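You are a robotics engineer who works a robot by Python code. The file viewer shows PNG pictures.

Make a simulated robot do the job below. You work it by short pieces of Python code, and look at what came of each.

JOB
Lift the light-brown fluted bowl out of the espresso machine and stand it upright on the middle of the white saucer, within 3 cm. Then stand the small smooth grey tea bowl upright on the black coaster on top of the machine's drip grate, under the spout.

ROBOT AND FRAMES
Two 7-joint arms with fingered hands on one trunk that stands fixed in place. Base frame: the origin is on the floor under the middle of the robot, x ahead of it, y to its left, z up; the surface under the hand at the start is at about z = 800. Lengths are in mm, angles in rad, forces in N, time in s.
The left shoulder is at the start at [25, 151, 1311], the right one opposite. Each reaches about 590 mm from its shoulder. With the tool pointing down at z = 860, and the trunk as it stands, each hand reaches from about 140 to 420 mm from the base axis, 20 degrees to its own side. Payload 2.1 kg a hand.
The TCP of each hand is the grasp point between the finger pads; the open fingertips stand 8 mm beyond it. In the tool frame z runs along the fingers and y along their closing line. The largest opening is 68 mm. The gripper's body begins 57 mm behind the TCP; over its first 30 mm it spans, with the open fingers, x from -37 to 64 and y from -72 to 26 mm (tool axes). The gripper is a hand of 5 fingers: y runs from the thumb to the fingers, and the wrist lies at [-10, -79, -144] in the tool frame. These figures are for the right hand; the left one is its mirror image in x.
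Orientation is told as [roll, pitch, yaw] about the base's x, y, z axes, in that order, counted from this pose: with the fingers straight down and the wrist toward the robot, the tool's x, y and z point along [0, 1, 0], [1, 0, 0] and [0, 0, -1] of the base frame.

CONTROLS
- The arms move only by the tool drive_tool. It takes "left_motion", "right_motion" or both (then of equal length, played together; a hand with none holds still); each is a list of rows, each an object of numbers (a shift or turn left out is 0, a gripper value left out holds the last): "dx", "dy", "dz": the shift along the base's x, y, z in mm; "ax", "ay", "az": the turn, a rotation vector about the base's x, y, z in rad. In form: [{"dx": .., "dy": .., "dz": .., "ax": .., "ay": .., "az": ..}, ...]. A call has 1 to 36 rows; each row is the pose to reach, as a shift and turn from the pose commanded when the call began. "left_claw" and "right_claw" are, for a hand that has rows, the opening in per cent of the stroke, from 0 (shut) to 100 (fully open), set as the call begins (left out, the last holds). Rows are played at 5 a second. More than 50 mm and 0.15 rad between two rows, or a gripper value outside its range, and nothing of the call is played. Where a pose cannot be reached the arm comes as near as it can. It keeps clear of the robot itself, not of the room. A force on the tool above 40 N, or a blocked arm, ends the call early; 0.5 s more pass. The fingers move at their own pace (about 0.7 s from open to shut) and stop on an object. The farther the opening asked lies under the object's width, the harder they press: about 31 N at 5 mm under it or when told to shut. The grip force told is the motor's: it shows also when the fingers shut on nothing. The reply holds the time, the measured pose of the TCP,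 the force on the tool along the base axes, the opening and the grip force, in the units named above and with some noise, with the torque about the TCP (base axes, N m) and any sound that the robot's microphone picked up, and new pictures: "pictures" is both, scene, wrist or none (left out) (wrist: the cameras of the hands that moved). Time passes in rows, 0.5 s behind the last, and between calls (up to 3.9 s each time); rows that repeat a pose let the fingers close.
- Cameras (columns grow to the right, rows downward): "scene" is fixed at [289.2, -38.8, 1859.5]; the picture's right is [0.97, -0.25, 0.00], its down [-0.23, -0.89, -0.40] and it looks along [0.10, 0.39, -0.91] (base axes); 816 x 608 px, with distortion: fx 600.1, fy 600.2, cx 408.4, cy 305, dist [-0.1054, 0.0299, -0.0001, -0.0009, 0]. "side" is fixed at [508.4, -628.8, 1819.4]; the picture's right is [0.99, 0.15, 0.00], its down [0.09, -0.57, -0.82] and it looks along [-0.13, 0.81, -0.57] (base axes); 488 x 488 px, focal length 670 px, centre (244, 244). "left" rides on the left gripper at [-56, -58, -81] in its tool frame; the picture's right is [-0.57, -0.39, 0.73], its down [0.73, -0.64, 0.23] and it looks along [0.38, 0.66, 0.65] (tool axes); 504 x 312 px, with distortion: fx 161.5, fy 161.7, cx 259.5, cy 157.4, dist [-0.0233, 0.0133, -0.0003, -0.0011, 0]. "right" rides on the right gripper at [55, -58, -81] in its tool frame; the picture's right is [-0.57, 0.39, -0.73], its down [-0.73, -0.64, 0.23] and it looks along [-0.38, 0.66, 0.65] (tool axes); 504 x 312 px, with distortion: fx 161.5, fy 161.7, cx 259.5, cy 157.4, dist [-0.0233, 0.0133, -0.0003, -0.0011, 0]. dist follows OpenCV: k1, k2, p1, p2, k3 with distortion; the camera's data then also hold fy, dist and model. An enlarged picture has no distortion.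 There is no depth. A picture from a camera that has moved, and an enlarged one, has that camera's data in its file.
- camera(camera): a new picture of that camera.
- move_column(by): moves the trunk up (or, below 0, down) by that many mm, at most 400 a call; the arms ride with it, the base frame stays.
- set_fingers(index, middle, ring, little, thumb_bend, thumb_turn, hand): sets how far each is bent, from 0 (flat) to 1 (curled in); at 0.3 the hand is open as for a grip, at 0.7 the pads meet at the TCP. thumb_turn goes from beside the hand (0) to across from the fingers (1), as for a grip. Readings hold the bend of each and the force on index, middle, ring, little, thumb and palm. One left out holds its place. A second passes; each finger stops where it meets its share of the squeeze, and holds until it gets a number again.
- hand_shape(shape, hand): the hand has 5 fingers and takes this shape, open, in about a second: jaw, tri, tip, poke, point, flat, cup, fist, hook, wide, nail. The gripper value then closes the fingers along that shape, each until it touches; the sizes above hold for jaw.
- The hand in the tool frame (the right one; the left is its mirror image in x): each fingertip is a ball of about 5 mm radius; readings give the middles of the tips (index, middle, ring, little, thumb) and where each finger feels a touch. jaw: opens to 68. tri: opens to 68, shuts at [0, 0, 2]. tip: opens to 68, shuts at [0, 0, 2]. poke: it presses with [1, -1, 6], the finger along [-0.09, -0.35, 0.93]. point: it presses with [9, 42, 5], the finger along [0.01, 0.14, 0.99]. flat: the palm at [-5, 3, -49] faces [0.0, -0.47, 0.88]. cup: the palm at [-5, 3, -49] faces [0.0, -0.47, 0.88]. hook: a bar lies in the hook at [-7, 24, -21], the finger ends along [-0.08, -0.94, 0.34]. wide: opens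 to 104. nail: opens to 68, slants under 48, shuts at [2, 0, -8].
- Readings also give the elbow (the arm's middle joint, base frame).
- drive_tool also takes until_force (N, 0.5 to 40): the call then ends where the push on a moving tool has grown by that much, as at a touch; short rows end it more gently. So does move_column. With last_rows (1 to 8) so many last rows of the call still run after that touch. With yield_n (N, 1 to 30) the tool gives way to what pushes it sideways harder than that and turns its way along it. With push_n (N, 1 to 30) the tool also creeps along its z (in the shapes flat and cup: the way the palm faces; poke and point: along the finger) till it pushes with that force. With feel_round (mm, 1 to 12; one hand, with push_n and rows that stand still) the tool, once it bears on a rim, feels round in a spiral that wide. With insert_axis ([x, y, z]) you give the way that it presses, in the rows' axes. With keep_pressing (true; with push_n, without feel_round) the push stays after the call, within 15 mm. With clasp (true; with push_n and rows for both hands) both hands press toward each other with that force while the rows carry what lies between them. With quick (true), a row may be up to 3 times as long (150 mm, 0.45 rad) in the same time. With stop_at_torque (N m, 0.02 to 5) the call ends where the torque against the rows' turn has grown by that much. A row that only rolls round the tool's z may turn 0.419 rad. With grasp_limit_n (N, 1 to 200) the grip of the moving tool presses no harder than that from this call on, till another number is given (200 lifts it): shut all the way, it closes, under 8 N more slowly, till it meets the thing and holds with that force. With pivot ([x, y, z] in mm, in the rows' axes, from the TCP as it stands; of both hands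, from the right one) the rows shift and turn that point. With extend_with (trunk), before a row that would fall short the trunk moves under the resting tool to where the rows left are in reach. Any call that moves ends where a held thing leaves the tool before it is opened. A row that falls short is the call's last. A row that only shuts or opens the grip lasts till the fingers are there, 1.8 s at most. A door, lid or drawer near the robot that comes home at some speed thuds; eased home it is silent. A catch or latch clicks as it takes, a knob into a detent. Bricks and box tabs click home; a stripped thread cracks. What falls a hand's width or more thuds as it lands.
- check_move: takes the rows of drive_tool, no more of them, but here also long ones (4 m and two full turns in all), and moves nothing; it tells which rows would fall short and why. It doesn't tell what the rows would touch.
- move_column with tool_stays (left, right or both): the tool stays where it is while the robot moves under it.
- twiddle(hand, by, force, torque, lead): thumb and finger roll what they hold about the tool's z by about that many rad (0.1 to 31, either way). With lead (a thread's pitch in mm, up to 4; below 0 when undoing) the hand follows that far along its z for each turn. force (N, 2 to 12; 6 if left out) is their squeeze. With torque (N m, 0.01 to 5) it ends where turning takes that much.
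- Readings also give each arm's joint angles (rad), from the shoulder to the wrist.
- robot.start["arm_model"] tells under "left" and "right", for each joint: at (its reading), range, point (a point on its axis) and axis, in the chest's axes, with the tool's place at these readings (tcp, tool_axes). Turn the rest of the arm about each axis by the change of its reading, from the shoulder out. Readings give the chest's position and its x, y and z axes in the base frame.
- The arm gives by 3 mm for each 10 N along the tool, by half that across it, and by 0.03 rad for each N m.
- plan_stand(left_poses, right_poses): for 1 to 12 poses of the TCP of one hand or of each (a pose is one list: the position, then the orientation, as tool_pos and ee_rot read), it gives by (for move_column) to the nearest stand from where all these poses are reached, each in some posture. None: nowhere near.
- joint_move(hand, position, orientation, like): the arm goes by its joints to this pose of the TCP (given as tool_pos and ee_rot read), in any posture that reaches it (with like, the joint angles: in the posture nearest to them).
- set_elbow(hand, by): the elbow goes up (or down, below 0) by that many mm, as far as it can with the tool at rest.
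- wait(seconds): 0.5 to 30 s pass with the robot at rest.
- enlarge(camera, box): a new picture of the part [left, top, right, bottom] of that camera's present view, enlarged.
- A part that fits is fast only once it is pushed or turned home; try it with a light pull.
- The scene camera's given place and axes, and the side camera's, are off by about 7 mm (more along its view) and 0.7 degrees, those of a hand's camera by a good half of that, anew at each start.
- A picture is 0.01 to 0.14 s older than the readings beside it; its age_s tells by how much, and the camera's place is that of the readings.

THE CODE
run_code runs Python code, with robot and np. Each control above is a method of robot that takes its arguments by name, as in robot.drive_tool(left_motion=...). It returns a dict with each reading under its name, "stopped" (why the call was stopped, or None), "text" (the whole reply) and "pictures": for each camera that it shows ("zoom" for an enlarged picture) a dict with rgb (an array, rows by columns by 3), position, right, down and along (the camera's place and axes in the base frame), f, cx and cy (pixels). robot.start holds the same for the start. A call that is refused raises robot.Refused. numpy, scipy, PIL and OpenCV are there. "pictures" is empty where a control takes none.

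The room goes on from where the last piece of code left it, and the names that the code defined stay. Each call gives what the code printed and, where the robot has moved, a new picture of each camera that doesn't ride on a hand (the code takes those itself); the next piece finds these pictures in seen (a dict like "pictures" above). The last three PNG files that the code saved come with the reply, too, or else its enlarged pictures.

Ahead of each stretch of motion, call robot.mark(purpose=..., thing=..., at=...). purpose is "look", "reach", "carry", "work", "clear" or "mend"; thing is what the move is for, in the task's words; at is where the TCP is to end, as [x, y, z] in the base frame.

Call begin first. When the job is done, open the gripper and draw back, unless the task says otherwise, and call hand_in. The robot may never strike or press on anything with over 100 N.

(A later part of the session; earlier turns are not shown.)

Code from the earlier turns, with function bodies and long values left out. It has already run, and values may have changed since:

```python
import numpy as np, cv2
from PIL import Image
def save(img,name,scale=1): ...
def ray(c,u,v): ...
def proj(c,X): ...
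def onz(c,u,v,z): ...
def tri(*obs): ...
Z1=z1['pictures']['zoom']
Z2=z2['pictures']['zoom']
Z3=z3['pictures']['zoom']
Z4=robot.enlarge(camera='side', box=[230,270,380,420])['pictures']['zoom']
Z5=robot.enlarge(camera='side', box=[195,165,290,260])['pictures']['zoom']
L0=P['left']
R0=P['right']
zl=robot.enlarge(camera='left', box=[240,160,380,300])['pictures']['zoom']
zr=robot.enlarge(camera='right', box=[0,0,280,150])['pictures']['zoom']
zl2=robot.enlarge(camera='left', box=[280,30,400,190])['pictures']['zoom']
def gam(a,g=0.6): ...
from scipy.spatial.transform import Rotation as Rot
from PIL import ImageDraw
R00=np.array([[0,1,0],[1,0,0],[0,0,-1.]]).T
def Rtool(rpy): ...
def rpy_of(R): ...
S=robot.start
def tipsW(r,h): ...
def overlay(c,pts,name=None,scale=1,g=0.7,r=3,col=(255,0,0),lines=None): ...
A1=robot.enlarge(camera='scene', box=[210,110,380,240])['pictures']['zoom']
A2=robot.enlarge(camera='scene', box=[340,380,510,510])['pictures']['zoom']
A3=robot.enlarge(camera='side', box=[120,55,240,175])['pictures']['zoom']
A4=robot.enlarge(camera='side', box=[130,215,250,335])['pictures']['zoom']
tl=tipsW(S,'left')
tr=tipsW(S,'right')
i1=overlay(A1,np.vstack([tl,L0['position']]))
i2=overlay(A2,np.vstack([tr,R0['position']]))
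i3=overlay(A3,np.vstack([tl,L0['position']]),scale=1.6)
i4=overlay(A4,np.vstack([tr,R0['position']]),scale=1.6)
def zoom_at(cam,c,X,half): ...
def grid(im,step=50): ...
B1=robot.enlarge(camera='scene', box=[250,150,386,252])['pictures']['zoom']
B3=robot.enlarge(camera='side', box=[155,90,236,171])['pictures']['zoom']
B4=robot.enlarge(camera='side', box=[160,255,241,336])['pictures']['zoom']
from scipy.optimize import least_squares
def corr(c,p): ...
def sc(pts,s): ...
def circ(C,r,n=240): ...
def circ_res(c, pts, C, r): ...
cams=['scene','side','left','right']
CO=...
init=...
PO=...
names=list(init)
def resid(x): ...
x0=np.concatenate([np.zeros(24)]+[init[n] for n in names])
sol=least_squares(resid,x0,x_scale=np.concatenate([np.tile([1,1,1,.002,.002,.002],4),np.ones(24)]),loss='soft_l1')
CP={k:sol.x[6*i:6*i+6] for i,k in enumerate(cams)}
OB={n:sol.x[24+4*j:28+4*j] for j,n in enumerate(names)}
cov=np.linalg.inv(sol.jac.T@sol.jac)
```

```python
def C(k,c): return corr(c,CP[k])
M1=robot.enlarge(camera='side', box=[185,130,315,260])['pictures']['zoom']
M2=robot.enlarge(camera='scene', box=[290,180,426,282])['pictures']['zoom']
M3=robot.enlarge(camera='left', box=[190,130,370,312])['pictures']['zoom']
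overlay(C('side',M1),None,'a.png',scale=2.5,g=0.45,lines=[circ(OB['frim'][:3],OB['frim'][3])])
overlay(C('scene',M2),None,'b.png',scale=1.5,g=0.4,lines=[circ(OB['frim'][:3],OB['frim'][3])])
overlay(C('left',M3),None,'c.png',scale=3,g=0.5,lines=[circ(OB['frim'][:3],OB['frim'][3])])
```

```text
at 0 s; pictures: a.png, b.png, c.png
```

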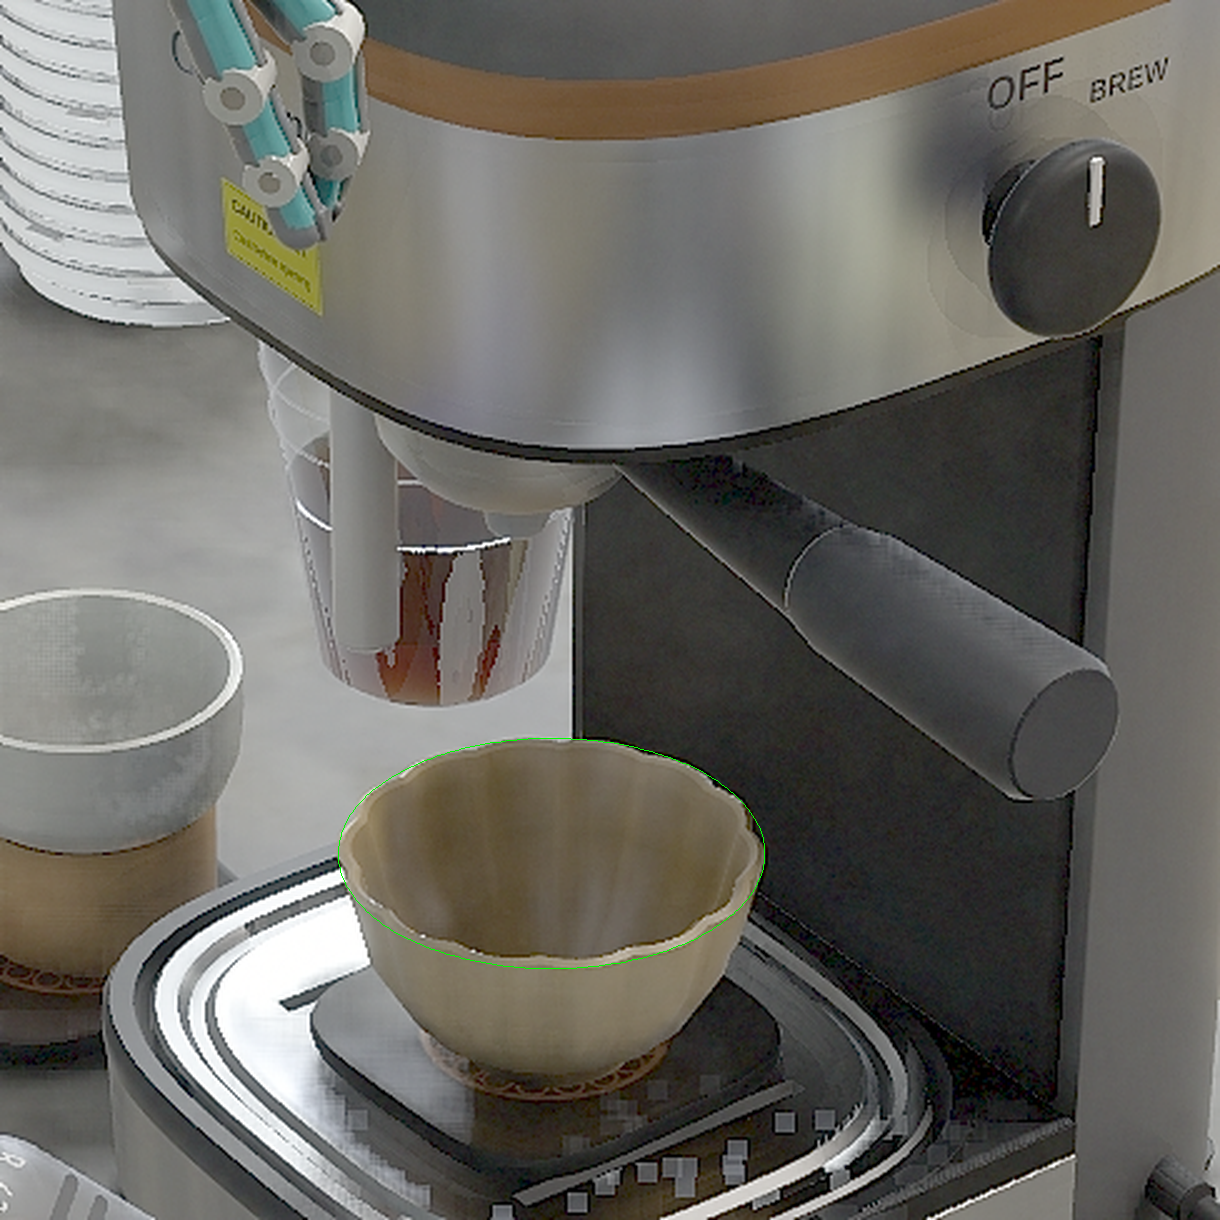

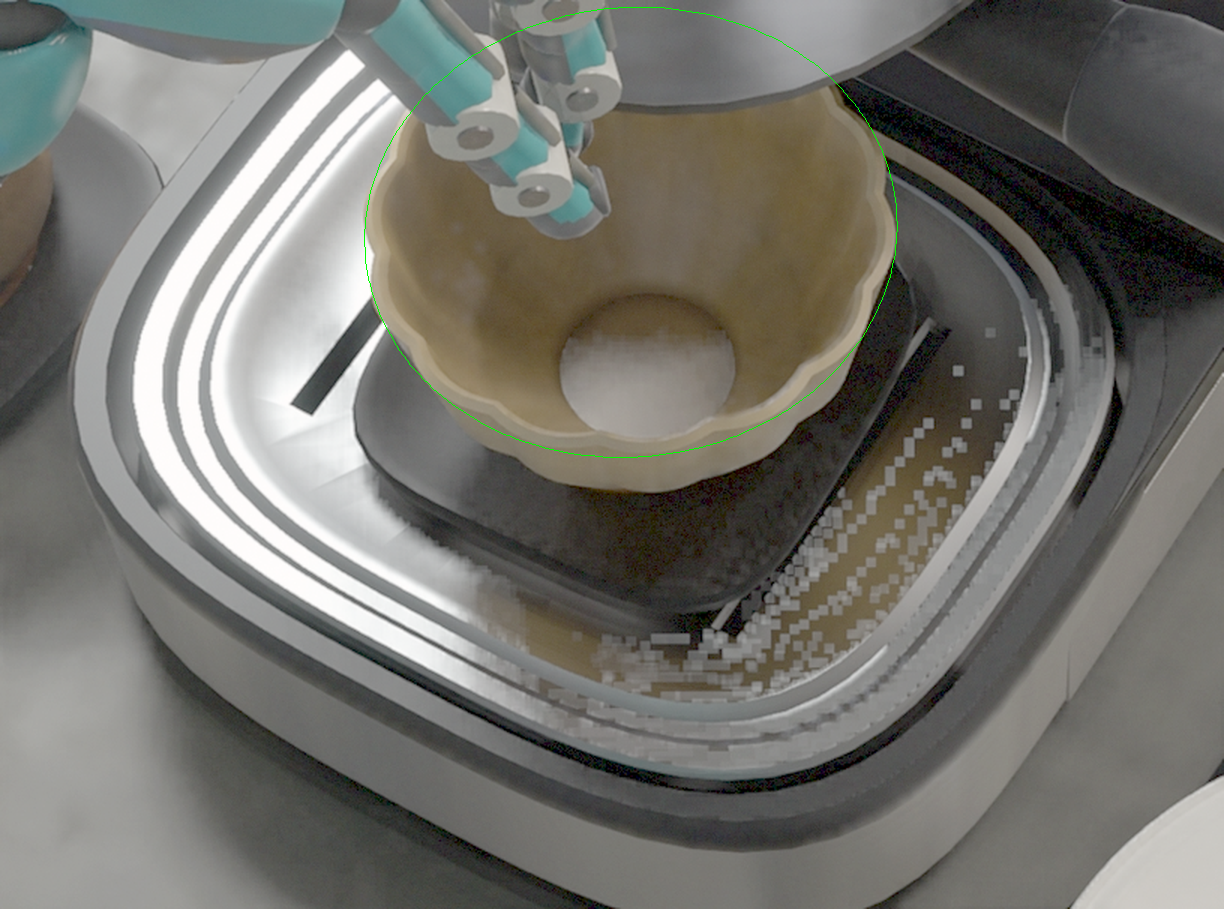

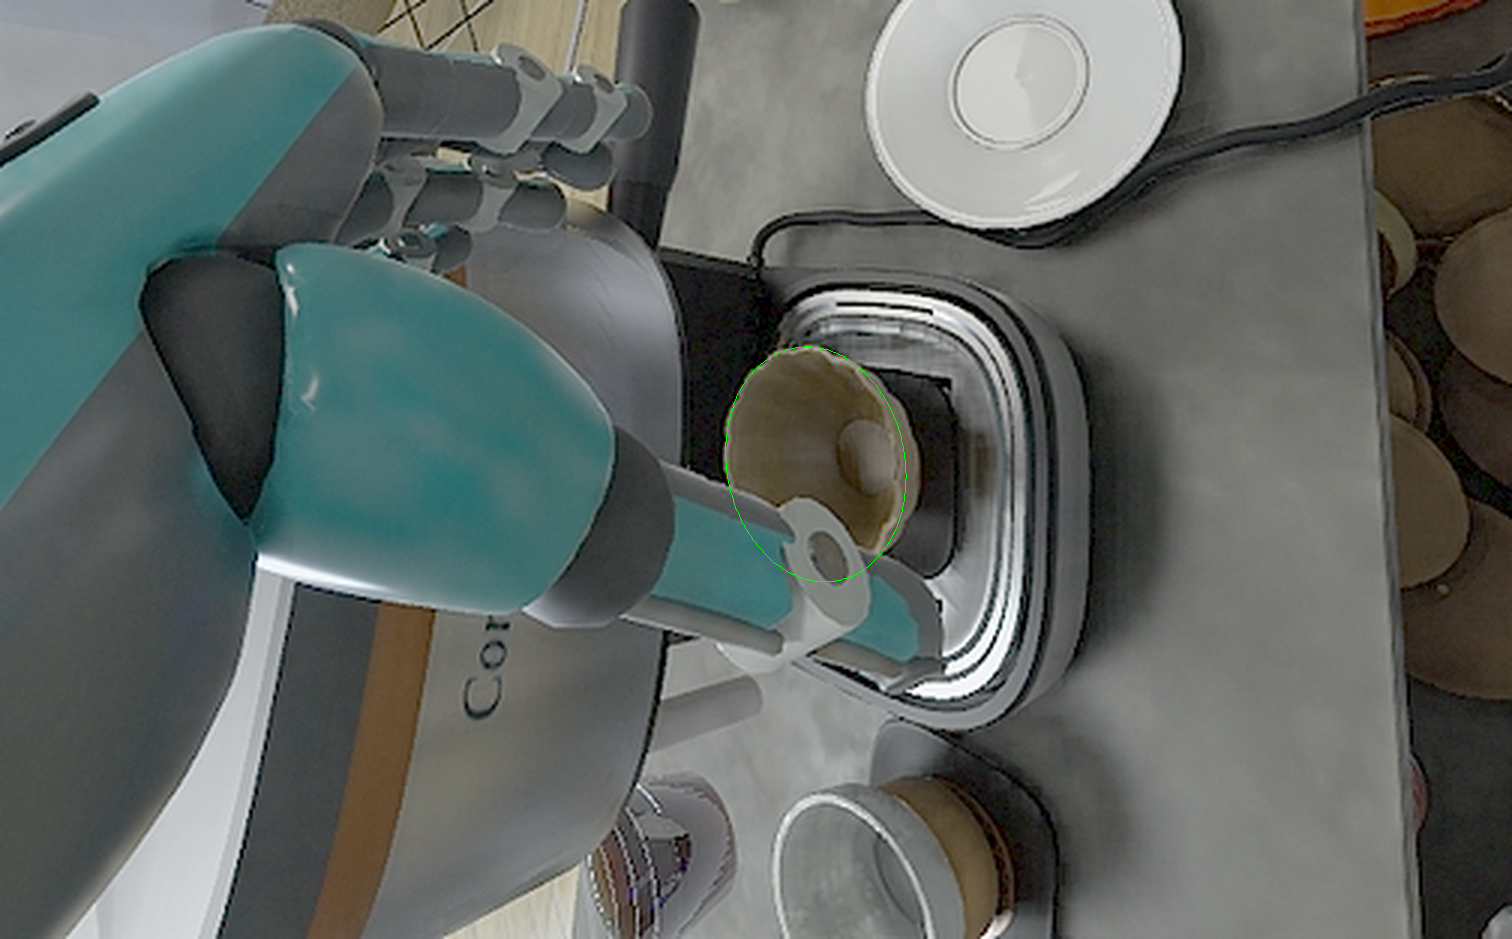

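```python
m1=C('side',M1);m2=C('scene',M2);m3=C('left',M3);zz1=C('scene',Z1);zz2=C('side',Z2)
def o(c,u,v,s): return (c,(u+.5)/s-.5,(v+.5)/s-.5)
print('slot R front',tri(o(m1,520,1198,2.5),o(m2,722,632,1.5),o(m3,950,385,3)))
print('slot R back',tri(o(m1,795,1086,2.5),o(m2,940,324,1.5)))
print('slot L front',tri(o(m1,284,1005,2.5),o(m2,302,410,1.5)))
print('wand tip',tri(o(m1,366,638,2.5),o(m3,752,698,3)))
print('handle end',tri(o(m1,1063,735,2.5),o(zz1,727,309,1)))
print('handle mid',tri(o(m1,835,580,2.5),o(zz1,562,228,1)))
# counter edge
zz3=C('scene',Z3);zz4=C('side',Z4);zzr=C('right',zr);zzl=C('left',zl2)
for z in (1012,1016,1020):
    pts=[onz(zz3,0,375,z),onz(zz3,400,603,z),onz(*o(zz4,0,516,2),z),onz(*o(zz4,466,975,2),z),onz(*o(zzr,100,453,2),z),onz(*o(zzr,900,565,2),z),onz(*o(m3,1358,0,3),z),onz(*o(m3,1405,930,3),z)]
    pts=np.array(pts)[:,:2];m=pts.mean(0);u,s,vt=np.linalg.svd(pts-m);print(z,m,vt[0],((pts-m)@vt[1]).round(1))
FB=OB['frim'][:3].copy()
a=tri(o(m1,520,1198,2.5),o(m2,722,632,1.5))[0];b=tri(o(m1,795,1086,2.5),o(m2,940,324,1.5))[0]
print('slot bearing',np.degrees(np.arctan2(*(b-a)[1::-1])))
```

```text
slot R front (array([ 341.539,  407.273, 1068.025]), [0.5, 0.6, 1.0])
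slot R back (array([ 391.845,  457.95 , 1066.445]), [0.4, 0.4])
slot L front (array([ 280.238,  468.248, 1067.981]), [0.1, 0.1])
wand tip (array([ 286.567,  534.302, 1120.698]), [0.0, 0.0])
handle end (array([ 450.851,  345.136, 1227.144]), [0.2, 0.2])
handle mid (array([ 404.817,  387.289, 1231.043]), [0.7, 0.7])
1012 [381.141 184.351] [ 0.706 -0.708] [-0.8 -1.3  1.8  2.3  1.1 -0.8 -2.2 -0.1]
1016 [380.491 183.106] [ 0.705 -0.709] [-0.7 -0.8  0.7  1.5  0.8 -0.4 -1.4  0.2]
1020 [379.841 181.861] [ 0.704 -0.711] [-0.6 -0.3 -0.4  0.8  0.6  0.  -0.6  0.5]
slot bearing 45.07834401256959
at 0 s; pictures: none, as the robot has not moved
```

```python
U=np.array([1,1,0])/2**.5;V=np.array([-1,1,0])/2**.5
def uvz(X):
    X=np.atleast_2d(X);d=X-FB;return np.stack([d@U,d@V,X[:,2]],-1)
def W(u,v,z): 
    p=FB+U*u+V*v;p[2]=z;return p
import matplotlib;matplotlib.use('Agg');import matplotlib.pyplot as plt
fig,ax=plt.subplots(1,3,figsize=(15,6))
e1=[(160,262),(230,320),(330,388),(420,436),(500,458),(580,463),(680,455),(800,428),(950,383),(1100,332),(1219,278)]
e2=[(680,113),(780,101),(860,75),(930,35),(968,3)]
e3=[(662,262),(683,330),(686,420),(668,640),(650,750),(615,830)]
for a_,z in zip(ax,(1235,1245,1255)):
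    for c,e,s,col in((m1,e1,2.5,'r'),(m2,e2,1.5,'g'),(m3,e3,3,'b'),(zz1,[(385,238),(450,220),(510,180),(560,125),(600,65)],1,'c')):
        q=uvz(np.array([onz(*o(c,u,v,s),z) for u,v in e]));a_.plot(-q[:,1],q[:,0],col+'.-')
    a_.set_aspect(1);a_.grid();a_.set_title(str(z))
plt.savefig('a.png')
# coaster outline
for z in (1070,1073,1076):
    print(z)
    print(uvz(np.array([onz(*o(m2,u,v,1.5),z) for u,v in [(353,415),(380,475),(500,542),(620,600),(690,608),(760,578),(850,455),(915,310)]])).round(1).tolist())
    print(uvz(np.array([onz(*o(m1,u,v,2.5),z) for u,v in [(310,1022),(335,985),(340,1060),(440,1132),(540,1160),(700,1105),(780,1045),(755,1000)]])).round(1).tolist())
    ring=np.array([onz(*o(m1,u,v,2.5),z) for u,v in [(421,1040),(470,1088),(545,1100),(620,1087),(668,1045)]])
    f=least_squares(lambda p:np.linalg.norm(ring[:,:2]-p[:2],axis=1)-p[2],[340,455,25]).x;print('ring',uvz([f[0],f[1],z]),f[2])
# spout
for z in (1195,1205,1215): print(uvz(onz(*o(m1,517,527,2.5),z)), uvz(onz(*o(m1,500,510,2.5),z)))
# back wall
print('wall',uvz(onz(*o(m1,1058,1100,2.5),1060)),uvz(onz(*o(m1,760,890,2.5),1060)))
prof=[(0,43.9),(-8,42.3),(-16,40),(-24,36.5),(-32,31),(-40,23),(-45,17),(-48,17)]
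G1=robot.enlarge(camera='side', box=[295,335,376,416])['pictures']['zoom']
i1=overlay(C('side',Z5),None,scale=2,g=0.5,lines=[circ(FB+[0,0,dz],r) for dz,r in prof])
GB=OB['grim'][:3].copy()
gprof=[(0,40.6),(-8,39.8),(-16,38),(-24,34.5),(-32,29),(-40,20),(-44,17)]
i2=overlay(C('side',G1),None,scale=2,g=0.5,lines=[circ(GB+[0,0,dz],r) for dz,r in gprof])
i1.save('b.png');i2.save('c.png')
```

```text
Traceback (most recent call last):
  File "code9", line 7, in <module>
    import matplotlib;matplotlib.use('Agg');import matplotlib.pyplot as plt
    ^^^^^^^^^^^^^^^^^
ModuleNotFoundError: No module named 'matplotlib'
at 0 s; pictures: none, as the robot has not moved
```

```python
e1=[(160,262),(230,320),(330,388),(420,436),(500,458),(580,463),(680,455),(800,428),(950,383),(1100,332),(1219,278)]
e2=[(680,113),(780,101),(860,75),(930,35),(968,3)]
e3=[(662,262),(683,330),(686,420),(668,640),(650,750),(615,830)]
im=Image.new('RGB',(1500,600),'white');d=ImageDraw.Draw(im)
for j,z in enumerate((1235,1245,1255)):
    for g in range(-100,101,20):
        d.line([(250+500*j+g*2,100),(250+500*j+g*2,550)],fill=(220,220,220));d.line([(50+500*j,300+g*2),(450+500*j,300+g*2)],fill=(220,220,220))
    for c,e,s,col in((m1,e1,2.5,'red'),(m2,e2,1.5,'green'),(m3,e3,3,'blue'),(zz1,[(385,238),(450,220),(510,180),(560,125),(600,65)],1,'cyan')):
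        q=uvz(np.array([onz(*o(c,u,v,s),z) for u,v in e]));d.line([(250+500*j-2*p[1],300-2*p[0]) for p in q],fill=col,width=2)
        if z==1245: print(col,q[:,:2].round().tolist())
im.save('a.png')
for z in (1070,1073,1076):
    print(z)
    print(uvz(np.array([onz(*o(m2,u,v,1.5),z) for u,v in [(353,415),(380,475),(500,542),(620,600),(690,608),(760,578),(850,455),(915,310)]]))[:,:2].round(1).tolist())
    print(uvz(np.array([onz(*o(m1,u,v,2.5),z) for u,v in [(310,1022),(335,985),(340,1060),(440,1132),(540,1160),(700,1105),(780,1045),(755,1000)]]))[:,:2].round(1).tolist())
    ring=np.array([onz(*o(m1,u,v,2.5),z) for u,v in [(421,1040),(470,1088),(545,1100),(620,1087),(668,1045)]])
    f=least_squares(lambda p:np.linalg.norm(ring[:,:2]-p[:2],axis=1)-p[2],[340,455,25]).x;print('ring',uvz([f[0],f[1],z]),f[2])
for z in (1195,1205,1215): print(uvz(onz(*o(m1,517,527,2.5),z)), uvz(onz(*o(m1,500,510,2.5),z)))
print('wall',uvz(onz(*o(m1,1058,1100,2.5),1060)),uvz(onz(*o(m1,760,890,2.5),1060)))
prof=[(0,43.9),(-8,42.3),(-16,40),(-24,36.5),(-32,31),(-40,23),(-45,17),(-48,17)]
G1=robot.enlarge(camera='side', box=[295,335,376,416])['pictures']['zoom']
i1=overlay(C('side',Z5),None,scale=2,g=0.5,lines=[circ(FB+[0,0,dz],r) for dz,r in prof])
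GB=OB['grim'][:3].copy()
gprof=[(0,40.6),(-8,39.8),(-16,38),(-24,34.5),(-32,29),(-40,20),(-44,17)]
i2=overlay(C('side',G1),None,scale=2,g=0.5,lines=[circ(GB+[0,0,dz],r) for dz,r in gprof])
i1.save('b.png');i2.save('c.png')
```

```text
red [[-49.0, 64.0], [-51.0, 36.0], [-51.0, 1.0], [-48.0, -24.0], [-41.0, -40.0], [-30.0, -50.0], [-13.0, -59.0], [12.0, -64.0], [46.0, -66.0], [82.0, -67.0], [116.0, -64.0]]
green [[-45.0, -47.0], [-36.0, -58.0], [-27.0, -66.0], [-16.0, -71.0], [-9.0, -72.0]]
blue [[-33.0, -64.0], [-45.0, -45.0], [-50.0, -22.0], [-51.0, 31.0], [-49.0, 56.0], [-40.0, 78.0]]
cyan [[-43.0, -50.0], [-26.0, -65.0], [-2.0, -74.0], [26.0, -77.0], [54.0, -76.0]]
1070
[[-30.0, 42.6], [-37.7, 31.9], [-38.4, 6.8], [-37.6, -17.0], [-32.9, -28.2], [-21.9, -35.4], [6.7, -36.0], [37.6, -30.5]]
[[-33.7, 40.7], [-21.4, 49.2], [-36.5, 25.2], [-34.6, -8.6], [-23.6, -28.8], [14.9, -32.3], [41.9, -24.6], [47.9, -8.0]]
ring [[   5.218    9.412 1070.   ]] 26.633960663510795
1073
[[-31.3, 41.3], [-39.0, 30.6], [-39.7, 5.6], [-38.9, -18.1], [-34.2, -29.2], [-23.2, -36.4], [5.3, -37.0], [36.0, -31.6]]
[[-36.1, 37.0], [-23.9, 45.5], [-38.9, 21.6], [-37.0, -12.1], [-26.1, -32.2], [12.3, -35.7], [39.1, -28.0], [45.2, -11.5]]
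ring [[   2.641    5.847 1073.   ]] 26.52753302903159
1076
[[-32.7, 39.9], [-40.3, 29.4], [-41.0, 4.5], [-40.2, -19.2], [-35.6, -30.3], [-24.6, -37.4], [3.8, -38.1], [34.4, -32.6]]
[[-38.5, 33.3], [-26.4, 41.8], [-41.3, 18.0], [-39.4, -15.6], [-28.6, -35.6], [9.6, -39.1], [36.4, -31.4], [42.4, -15.0]]
ring [[   0.063    2.282 1076.   ]] 26.42110546897127
[[  -2.428    8.345 1195.   ]] [[  -1.198   15.913 1195.   ]]
[[ -12.613   -5.896 1205.   ]] [[ -11.403    1.551 1205.   ]]
[[ -22.798  -20.138 1215.   ]] [[ -21.608  -12.812 1215.   ]]
wall [[  85.969  -63.82  1060.   ]] [[  84.475   37.622 1060.   ]]
at 0 s; pictures: a.png, b.png, c.png
```

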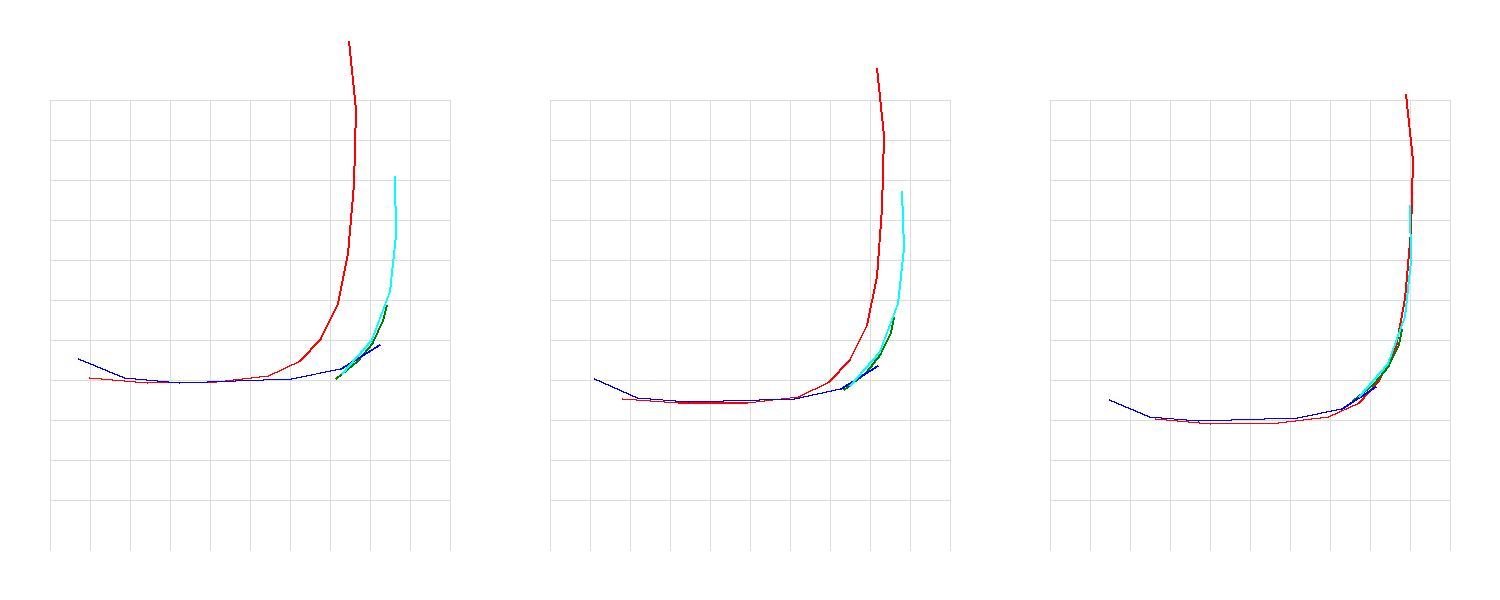

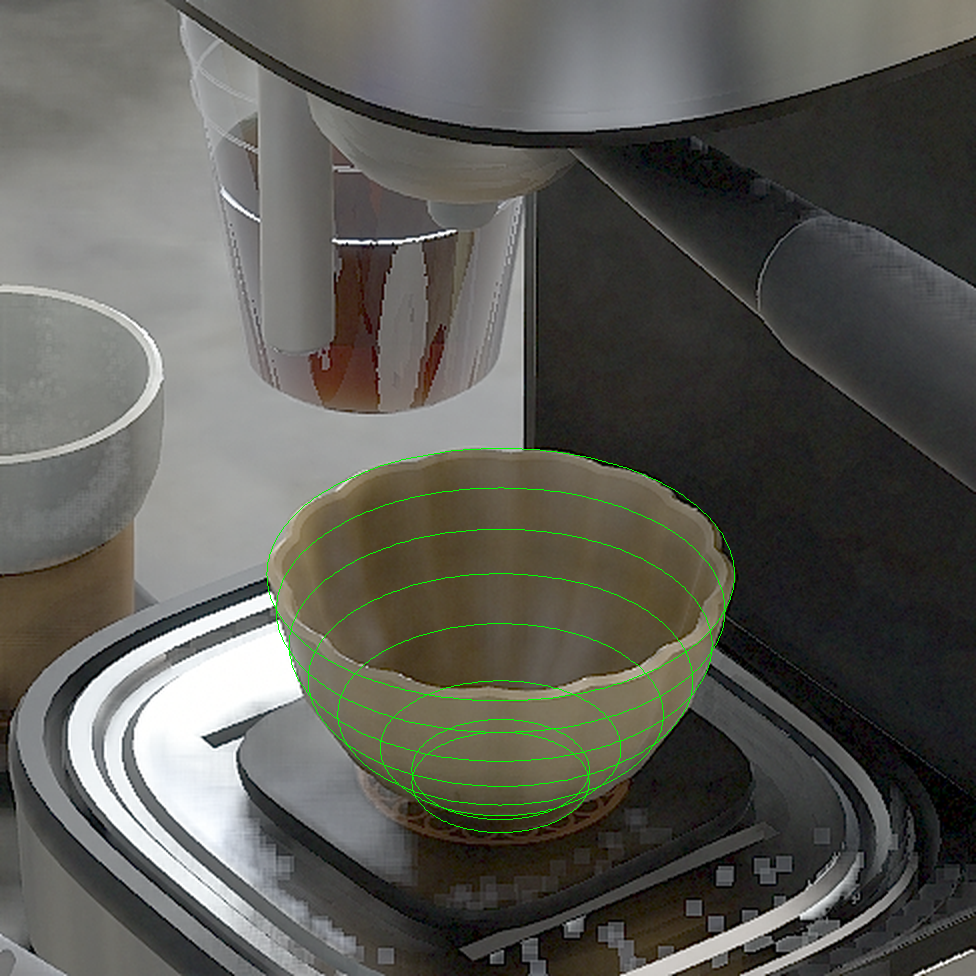

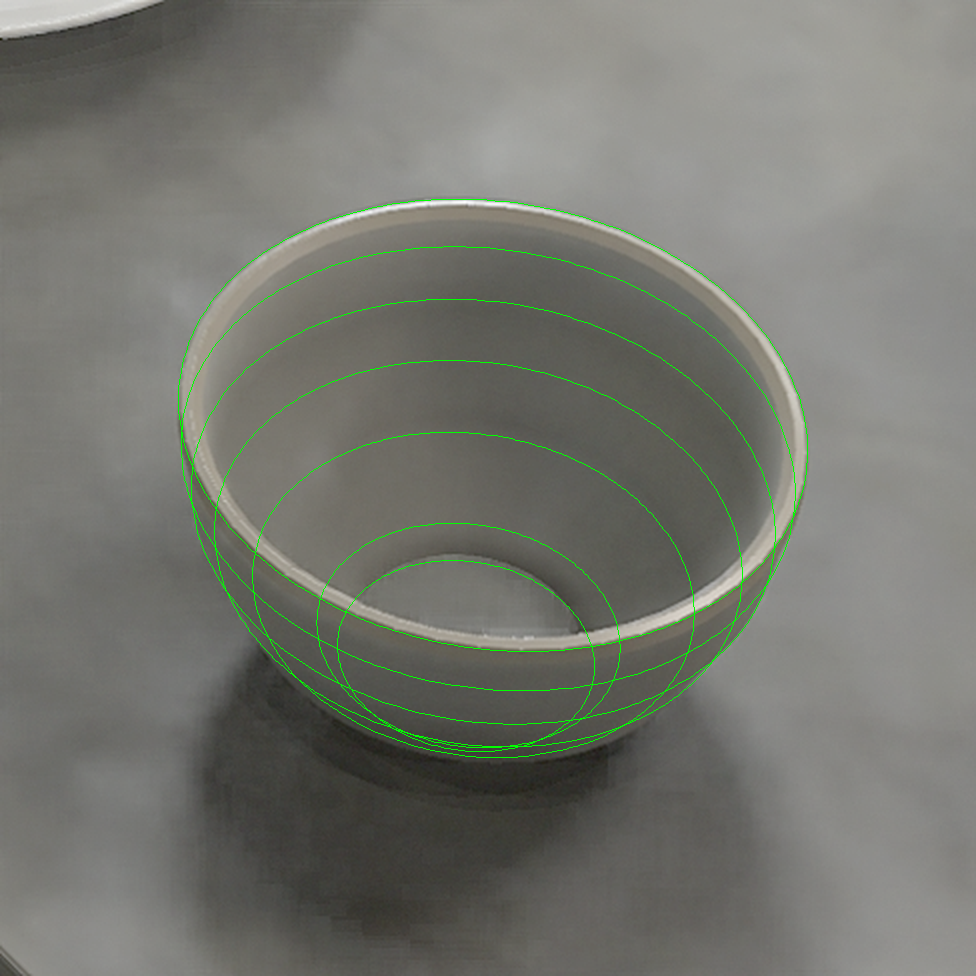

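```python
b1=C('scene',B1);b3=C('side',B3);b4=C('side',B4);a1=C('scene',A1);a2=C('scene',A2);a3=C('side',A3)
RL=Rtool(S['left_ee_rot']);pL=np.array(S['left_tool_pos']);RR=Rtool(S['right_ee_rot']);pR=np.array(S['right_tool_pos'])
for n,p,q in[('iMCP',(728,258),(592,387)),('iPIP',(831,406),(660,607)),('iDIP',(889,466),(708,716)),('itip',(922,474),(742,766)),('mMCP',(725,135),(640,338)),('mPIP',(916,280),(775,550)),('mDIP',(936,369),(787,683)),('tIP',(293,551),(195,637)),('tMCP',(308,415),(250,482)),('tCMC',(362,297),(288,305)),('ttip',(275,586),(186,705)),('screw1',(268,87),(264,82)),('screw2',(548,124),(477,209))]:
    X,e=tri(o(b1,*p,1.5),o(b3,*q,2));print(n,((X-pL)@RL).round(1),e)
X,e=tri(o(a1,150,508,1),o(a3,118,342,1.6));print('cam body',((X-pL)@RL).round(1),e)
X,e=tri(o(a1,72,455,1),o(a3,76,272,1.6));print('cable',((X-pL)@RL).round(1),e)
for n,p,q in[('lMCP',(614,450),(552,452)),('lPIP',(655,443),(672,607)),('lDIP',(682,438),(738,692)),('rMCP',(628,388),(635,397)),('rPIP',(697,380),(795,582)),('mMCP',(620,315),(695,317)),('mPIP',(700,318),(878,525))]:
    X,e=tri(o(a2,*p,1),o(b4,*q,2));print('R',n,((X-pR)@RR).round(1),e)
# arm model
AM=S['arm_model']['left']
for k in('point','axis'):
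    A=np.array(AM[k]);T=np.array(AM['tool_axes'])
    print(k,((A-(np.array(AM['tcp']) if k=='point' else 0))@T.T).round(2))
import inspect
print([m for m in dir(robot) if not m.startswith('_')])
```

```text
iMCP [ -8.9  19.9 -53.6] [0.2, 0.2]
iPIP [ -9.7  28.  -23.6] [0.2, 0.2]
iDIP [-8.6 33.7 -7.7] [0.1, 0.1]
itip [-4.9 37.5  1.1] [0.3, 0.3]
mMCP [  7.5  22.9 -53.3] [0.2, 0.2]
mPIP [  2.3  41.  -26.9] [0.1, 0.1]
mDIP [ 3.6 42.  -7.1] [0.1, 0.1]
tIP [ -5.6 -35.9 -12.4] [0.2, 0.2]
tMCP [ -2.5 -28.7 -33.6] [0.7, 0.7]
tCMC [-10.7 -19.2 -63. ] [0.1, 0.1]
ttip [ -1.1 -39.4   0.2] [0.2, 0.2]
screw1 [ -2.8 -22.6 -89.7] [0.2, 0.2]
screw2 [ -2.4   4.3 -74.2] [0.2, 0.2]
cam body [-58.5 -67.3 -92.8] [0.2, 0.2]
cable [ -53.2  -77.3 -106.7] [0.3, 0.3]
R lMCP [-30.7  13.8 -53.2] [0.7, 0.7]
R lPIP [-29.2  25.6 -32.3] [0.4, 0.4]
R lDIP [-28.5  32.8 -21.1] [0.8, 0.8]
R rMCP [-19.6  20.3 -52.7] [0.6, 0.6]
R rPIP [-18.9  37.8 -29.3] [1.3, 1.3]
R mMCP [ -4.8  23.5 -52.4] [0.2, 0.2]
R mPIP [ -5.9  43.7 -27.2] [0.3, 0.3]
point [[-229.18 -251.22   22.7 ]
 [-170.08 -251.12   22.81]
 [-104.85 -251.23   16.32]
 [  45.73 -232.29  -15.16]
 [  50.7  -180.19  -60.6 ]
 [   9.92  -79.19 -143.84]
 [   9.92  -46.1  -100.  ]]
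axis [[-1.   -0.   -0.  ]
 [-0.    1.   -0.03]
 [-1.    0.    0.1 ]
 [ 0.08  0.65  0.75]
 [ 0.3  -0.74  0.61]
 [-0.95 -0.24  0.18]
 [ 0.   -0.6  -0.8 ]]
['Refused', 'start']
at 0 s; pictures: none, as the robot has not moved
```

```python
from scipy.interpolate import CubicSpline, PchipInterpolator
rad=np.radians
def Rg(yaw,pitch):  # pitch: tool z leans forward (away from the wrist) from straight down
    return Rot.from_euler('z',rad(yaw)).as_matrix()@Rot.from_euler('y',-rad(pitch)).as_matrix()@R00
def hd(yaw): return np.array([np.cos(rad(yaw)),np.sin(rad(yaw)),0])
CMD={'p':np.array(S['left_tool_pos'],float),'R':Rg(0,0)}
def path(wps,n,p0=None,R0=None,ease=True):
    """smooth path through waypoints [(pos,R)], n rows; returns absolute poses"""
    p0=CMD['p'] if p0 is None else p0;R0=CMD['R'] if R0 is None else R0
    Ps=np.array([p0]+[w[0] for w in wps],float)
    Vs=np.array([np.zeros(3)]+[Rot.from_matrix(w[1]@R0.T).as_rotvec() for w in wps])
    ds=np.sqrt((np.diff(Ps,axis=0)**2).sum(1)+(200*np.linalg.norm(np.diff(Vs,axis=0),axis=1))**2)
    s=np.concatenate([[0],np.cumsum(ds)]);s/=s[-1]
    t=np.arange(1,n+1)/n
    if ease: t=0.25*t+0.75*(1-np.cos(np.pi*t))/2
    fp=PchipInterpolator(s,uvz(Ps));fv=PchipInterpolator(s,Vs)
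    return [(W(*fp(k)),Rot.from_rotvec(fv(k)).as_matrix()@R0) for k in t]
def rows_of(poses,p0=None,R0=None):
    p0=CMD['p'] if p0 is None else p0;R0=CMD['R'] if R0 is None else R0
    out=[]
    for p,R in poses:
        d=p-p0;a=Rot.from_matrix(R@R0.T).as_rotvec()
        out.append(dict(dx=float(d[0]),dy=float(d[1]),dz=float(d[2]),ax=float(a[0]),ay=float(a[1]),az=float(a[2])))
    return out
def steps(poses):
    q=[(CMD['p'],CMD['R'])]+poses
    return [round(float(np.linalg.norm(b[0]-a[0])),1) for a,b in zip(q,q[1:])],max(Rot.from_matrix(b[1]@a[1].T).magnitude() for a,b in zip(q,q[1:]))
HS=[]
def seg(a,b,r,n=5):
    for t in np.linspace(0,1,n): HS.append([*(np.array(a)*(1-t)+np.array(b)*t),r])
for x in(-9,6,19,31):
    seg((x,21,-53),(x,42,-27),8);seg((x,42,-27),(x,39,3),7)
    seg((x,21,-55),(x*.7+3,-35,-92),14)
seg((-8,-19,-63),(0,-39,1),9);seg((10,-46,-100),(10,-55,-112),33,2);seg((10,-66,-126),(10,-79,-144),48,2)
seg((-58,-67,-93),(-15,-55,-105),10);HS.append([-58,-67,-93,19]);HS.append([-53,-77,-107,8])
HS=np.array(HS)
def dseg(Q,a,b,r):
    a=np.array(a,float);b=np.array(b,float);t=np.clip((Q-a)@(b-a)/((b-a)@(b-a)),0,1)
    return np.linalg.norm(Q-(a+t[:,None]*(b-a)),axis=1)-r
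def dbox(Q,lo,hi):
    return np.linalg.norm(np.maximum(np.maximum(np.array(lo)-Q,Q-np.array(hi)),0),axis=1)
def dcyl(Q,u,v,r,z0,z1):
    return np.hypot(np.maximum(np.hypot(Q[:,0]-u,Q[:,1]-v)-r,0),np.maximum(np.maximum(z0-Q[:,2],Q[:,2]-z1),0))
RH=np.array(HS);RH[:,0]*=-1;RHW=pR+RH[:,:3]@RR.T
def clear(poses):
    best={}
    for i,(p,R) in enumerate(poses):
        Xw=p+HS[:,:3]@R.T;Q=uvz(Xw)
        D={'head':dbox(Q,(-66,-84,1253),(180,102,1400)),'basket':np.minimum(dcyl(Q,0,8,30,1205,1260),dcyl(Q,0,8,38,1225,1260)),'spout':dcyl(Q,0,8,8,1193,1210),
           'handle':dseg(Q,(0,-20,1233),(1,-156,1227),15),'wand':dseg(Q,(18,94,1121),(18,90,1255),7),'tray':dbox(Q,(-88,-72,1000),(90,90,1074)),
           'counter':Q[:,2]-1018,'rhand':(np.linalg.norm(Xw[:,None]-RHW[None],axis=2)-RH[:,3]).min(1)}
        for k,d in D.items():
            m=float((d-HS[:,3]).min())
            if k not in best or m<best[k][0]: best[k]=(round(m),i)
    return best
for u,v in[(410,350),(500,403),(595,433),(715,422),(805,365),(378,250)]:
    X=onz(*o(m2,u,v,1.5),FB[2])-FB;print('valley: hand yaw',round(np.degrees(np.arctan2(-X[1],-X[0]))),'r',round(np.hypot(*X[:2]),1))
SC=OB['sring'][:3].copy()
YF,PF=45,27
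GF=FB-hd(YF)*39+[0,0,-14]
PRE=GF-hd(YF)*42+[0,0,42]
p1=path([(W(-140,-22,1250),Rg(24,14)),(W(-122,-3,1185),Rg(41,24)),(PRE,Rg(YF,PF))],13)
print(steps(p1),clear(p1),clear([(GF,Rg(YF,PF))]))
GS=SC-hd(28)*39+[0,0,33];GG=GB-hd(10)*37.5+[0,0,-13]
tour=p1+[(GF,Rg(YF,PF)),(GF-hd(YF)*25+[0,0,25],Rg(YF,PF)),(GS+[0,0,60],Rg(28,PF)),(GS,Rg(28,PF)),(GS-hd(28)*30+[0,0,50],Rg(28,PF)),(GG-hd(10)*40+[0,0,45],Rg(10,24)),(GG,Rg(10,24)),(GG+[0,0,60],Rg(10,24)),(GS+[-40,-20,85],Rg(28,24)),(PRE,Rg(45,24)),(GF,Rg(45,24))]
print(clear(tour[13:]))
r=robot.check_move(left_motion=rows_of(tour));print(r['text'])
```

```text
valley: hand yaw 19 r 42.4
valley: hand yaw 45 r 39.3
valley: hand yaw 69 r 39.6
valley: hand yaw 97 r 40.2
valley: hand yaw 123 r 39.5
valley: hand yaw -9 r 41.7
([5.8, 9.8, 13.4, 16.6, 19.0, 20.6, 21.8, 22.3, 20.7, 18.5, 19.1, 15.6, 9.4], 0.11909082815232153) {'head': (9, 0), 'basket': (21, 12), 'spout': (38, 12), 'handle': (47, 12), 'wand': (74, 12), 'tray': (54, 12), 'counter': (104, 12), 'rhand': (121, 6)} {'head': (61, 0), 'basket': (28, 0), 'spout': (32, 0), 'handle': (52, 0), 'wand': (52, 0), 'tray': (6, 0), 'counter': (62, 0), 'rhand': (199, 0)}
{'head': (34, 9), 'basket': (19, 9), 'spout': (27, 1), 'handle': (46, 9), 'wand': (52, 0), 'tray': (6, 0), 'counter': (5, 6), 'rhand': (9, 7)}
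every row is in reach
left fingertips at the last pose, as now bent (base frame): [[338.0, 447.0, 1122.0], [331.0, 456.0, 1122.0], [323.0, 463.0, 1125.0], [311.0, 465.0, 1135.0], [286.0, 400.0, 1092.0]]
at 0 s; pictures: scene, side
```

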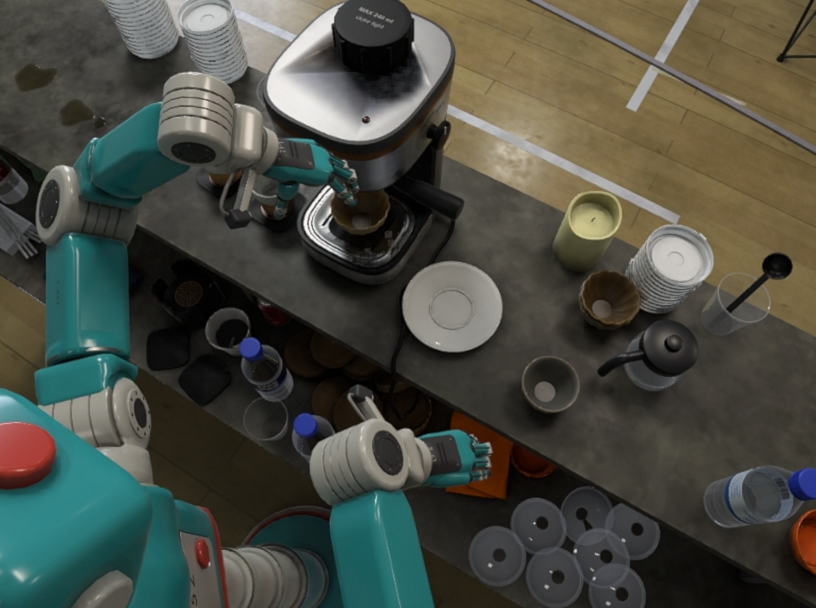

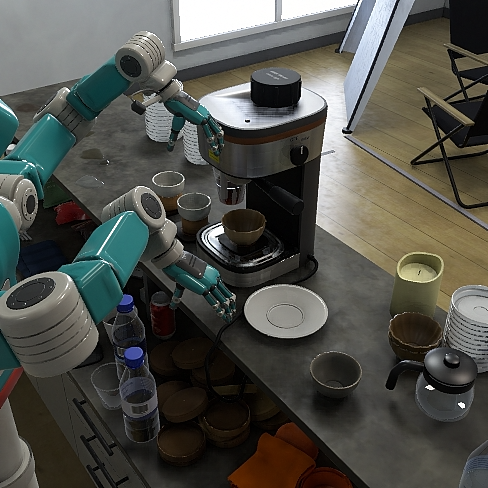

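```python
def show(r):
    for k in('stopped','t','left_tool_pos','left_ee_rot','left_wrist_force','left_ft_torque','left_opening','left_gripper_force','left_finger forces','left_fingertips','left_elbow','left_joint angles'):
        print(k,r.get(k))
    print([l for l in r['text'].split('\n') if not l.startswith(('left_','right_','t:','chest','trunk'))])
def go(poses,**kw):
    r=robot.drive_tool(left_motion=rows_of(poses),**kw)
    if r['stopped'] is None: CMD['p'],CMD['R']=poses[-1]
    else: CMD['p'],CMD['R']=np.array(r['left_tool_pos'],float),Rtool(r['left_ee_rot'])
    return r
robot.mark(purpose='reach',thing='light-brown fluted bowl',at=[round(float(x),1) for x in GF])
r=robot.hand_shape(shape='tri',hand='left');print(r['left_fingertips'],r['left_bend'])
r=go(p1,left_claw=55,pictures='wrist');show(r);print(PRE)
r1=r;w1=r['pictures']['left']
overlay(w1,tipsW(r,'left'),'a.png',scale=2.5,lines=[circ(FB,43.9),circ(OB['fbot'][:3],15.3),circ(SC,34.3),circ(OB['srim'][:3],75),circ(GB,40.6)])
N1=robot.enlarge(camera='side', box=[150,140,290,280])['pictures']['zoom']
overlay(C('side',N1),tipsW(r,'left'),'b.png',scale=2,g=0.55)
N2=robot.enlarge(camera='scene', box=[270,170,406,272])['pictures']['zoom']
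overlay(C('scene',N2),tipsW(r,'left'),'c.png',scale=1.5,g=0.55)
```

```text
[[-5.1, 38.1, 1.8], [5.4, 38.6, 2.9], [16.6, -5.3, -32.8], [24.5, -5.7, -37.8], [-0.4, -39.1, 1.4]] [0.31, 0.3, 0.92, 0.92, 0.33, 0.97]
stopped None
t 4.6
left_tool_pos [281.2, 395.6, 1151.4]
left_ee_rot [-0.003, -0.47, 0.789]
left_wrist_force [-0.1, 0.7, -1.0]
left_ft_torque [-0.01, -0.01, 0.0]
left_opening 36.7
left_gripper_force 0.1
left_finger forces [0.0, 0.0, 0.0, 0.1, 0.0, 0.0]
left_fingertips [[-5.4, 23.8, 3.3], [5.8, 22.6, 3.5], [17.1, -5.1, -35.9], [23.8, -5.8, -40.1], [-0.1, -23.8, 1.2]]
left_elbow [-4.4, 294.7, 1144.7]
left_joint angles [-0.279, 0.651, 0.604, 2.271, 0.12, -1.307, 0.7]
["left joints allow a turn about the tool's z of: [4.363, -4.014]"]
[ 282.759  397.571 1149.773]
at 5 s; pictures: scene, side, a.png, b.png, c.png
```

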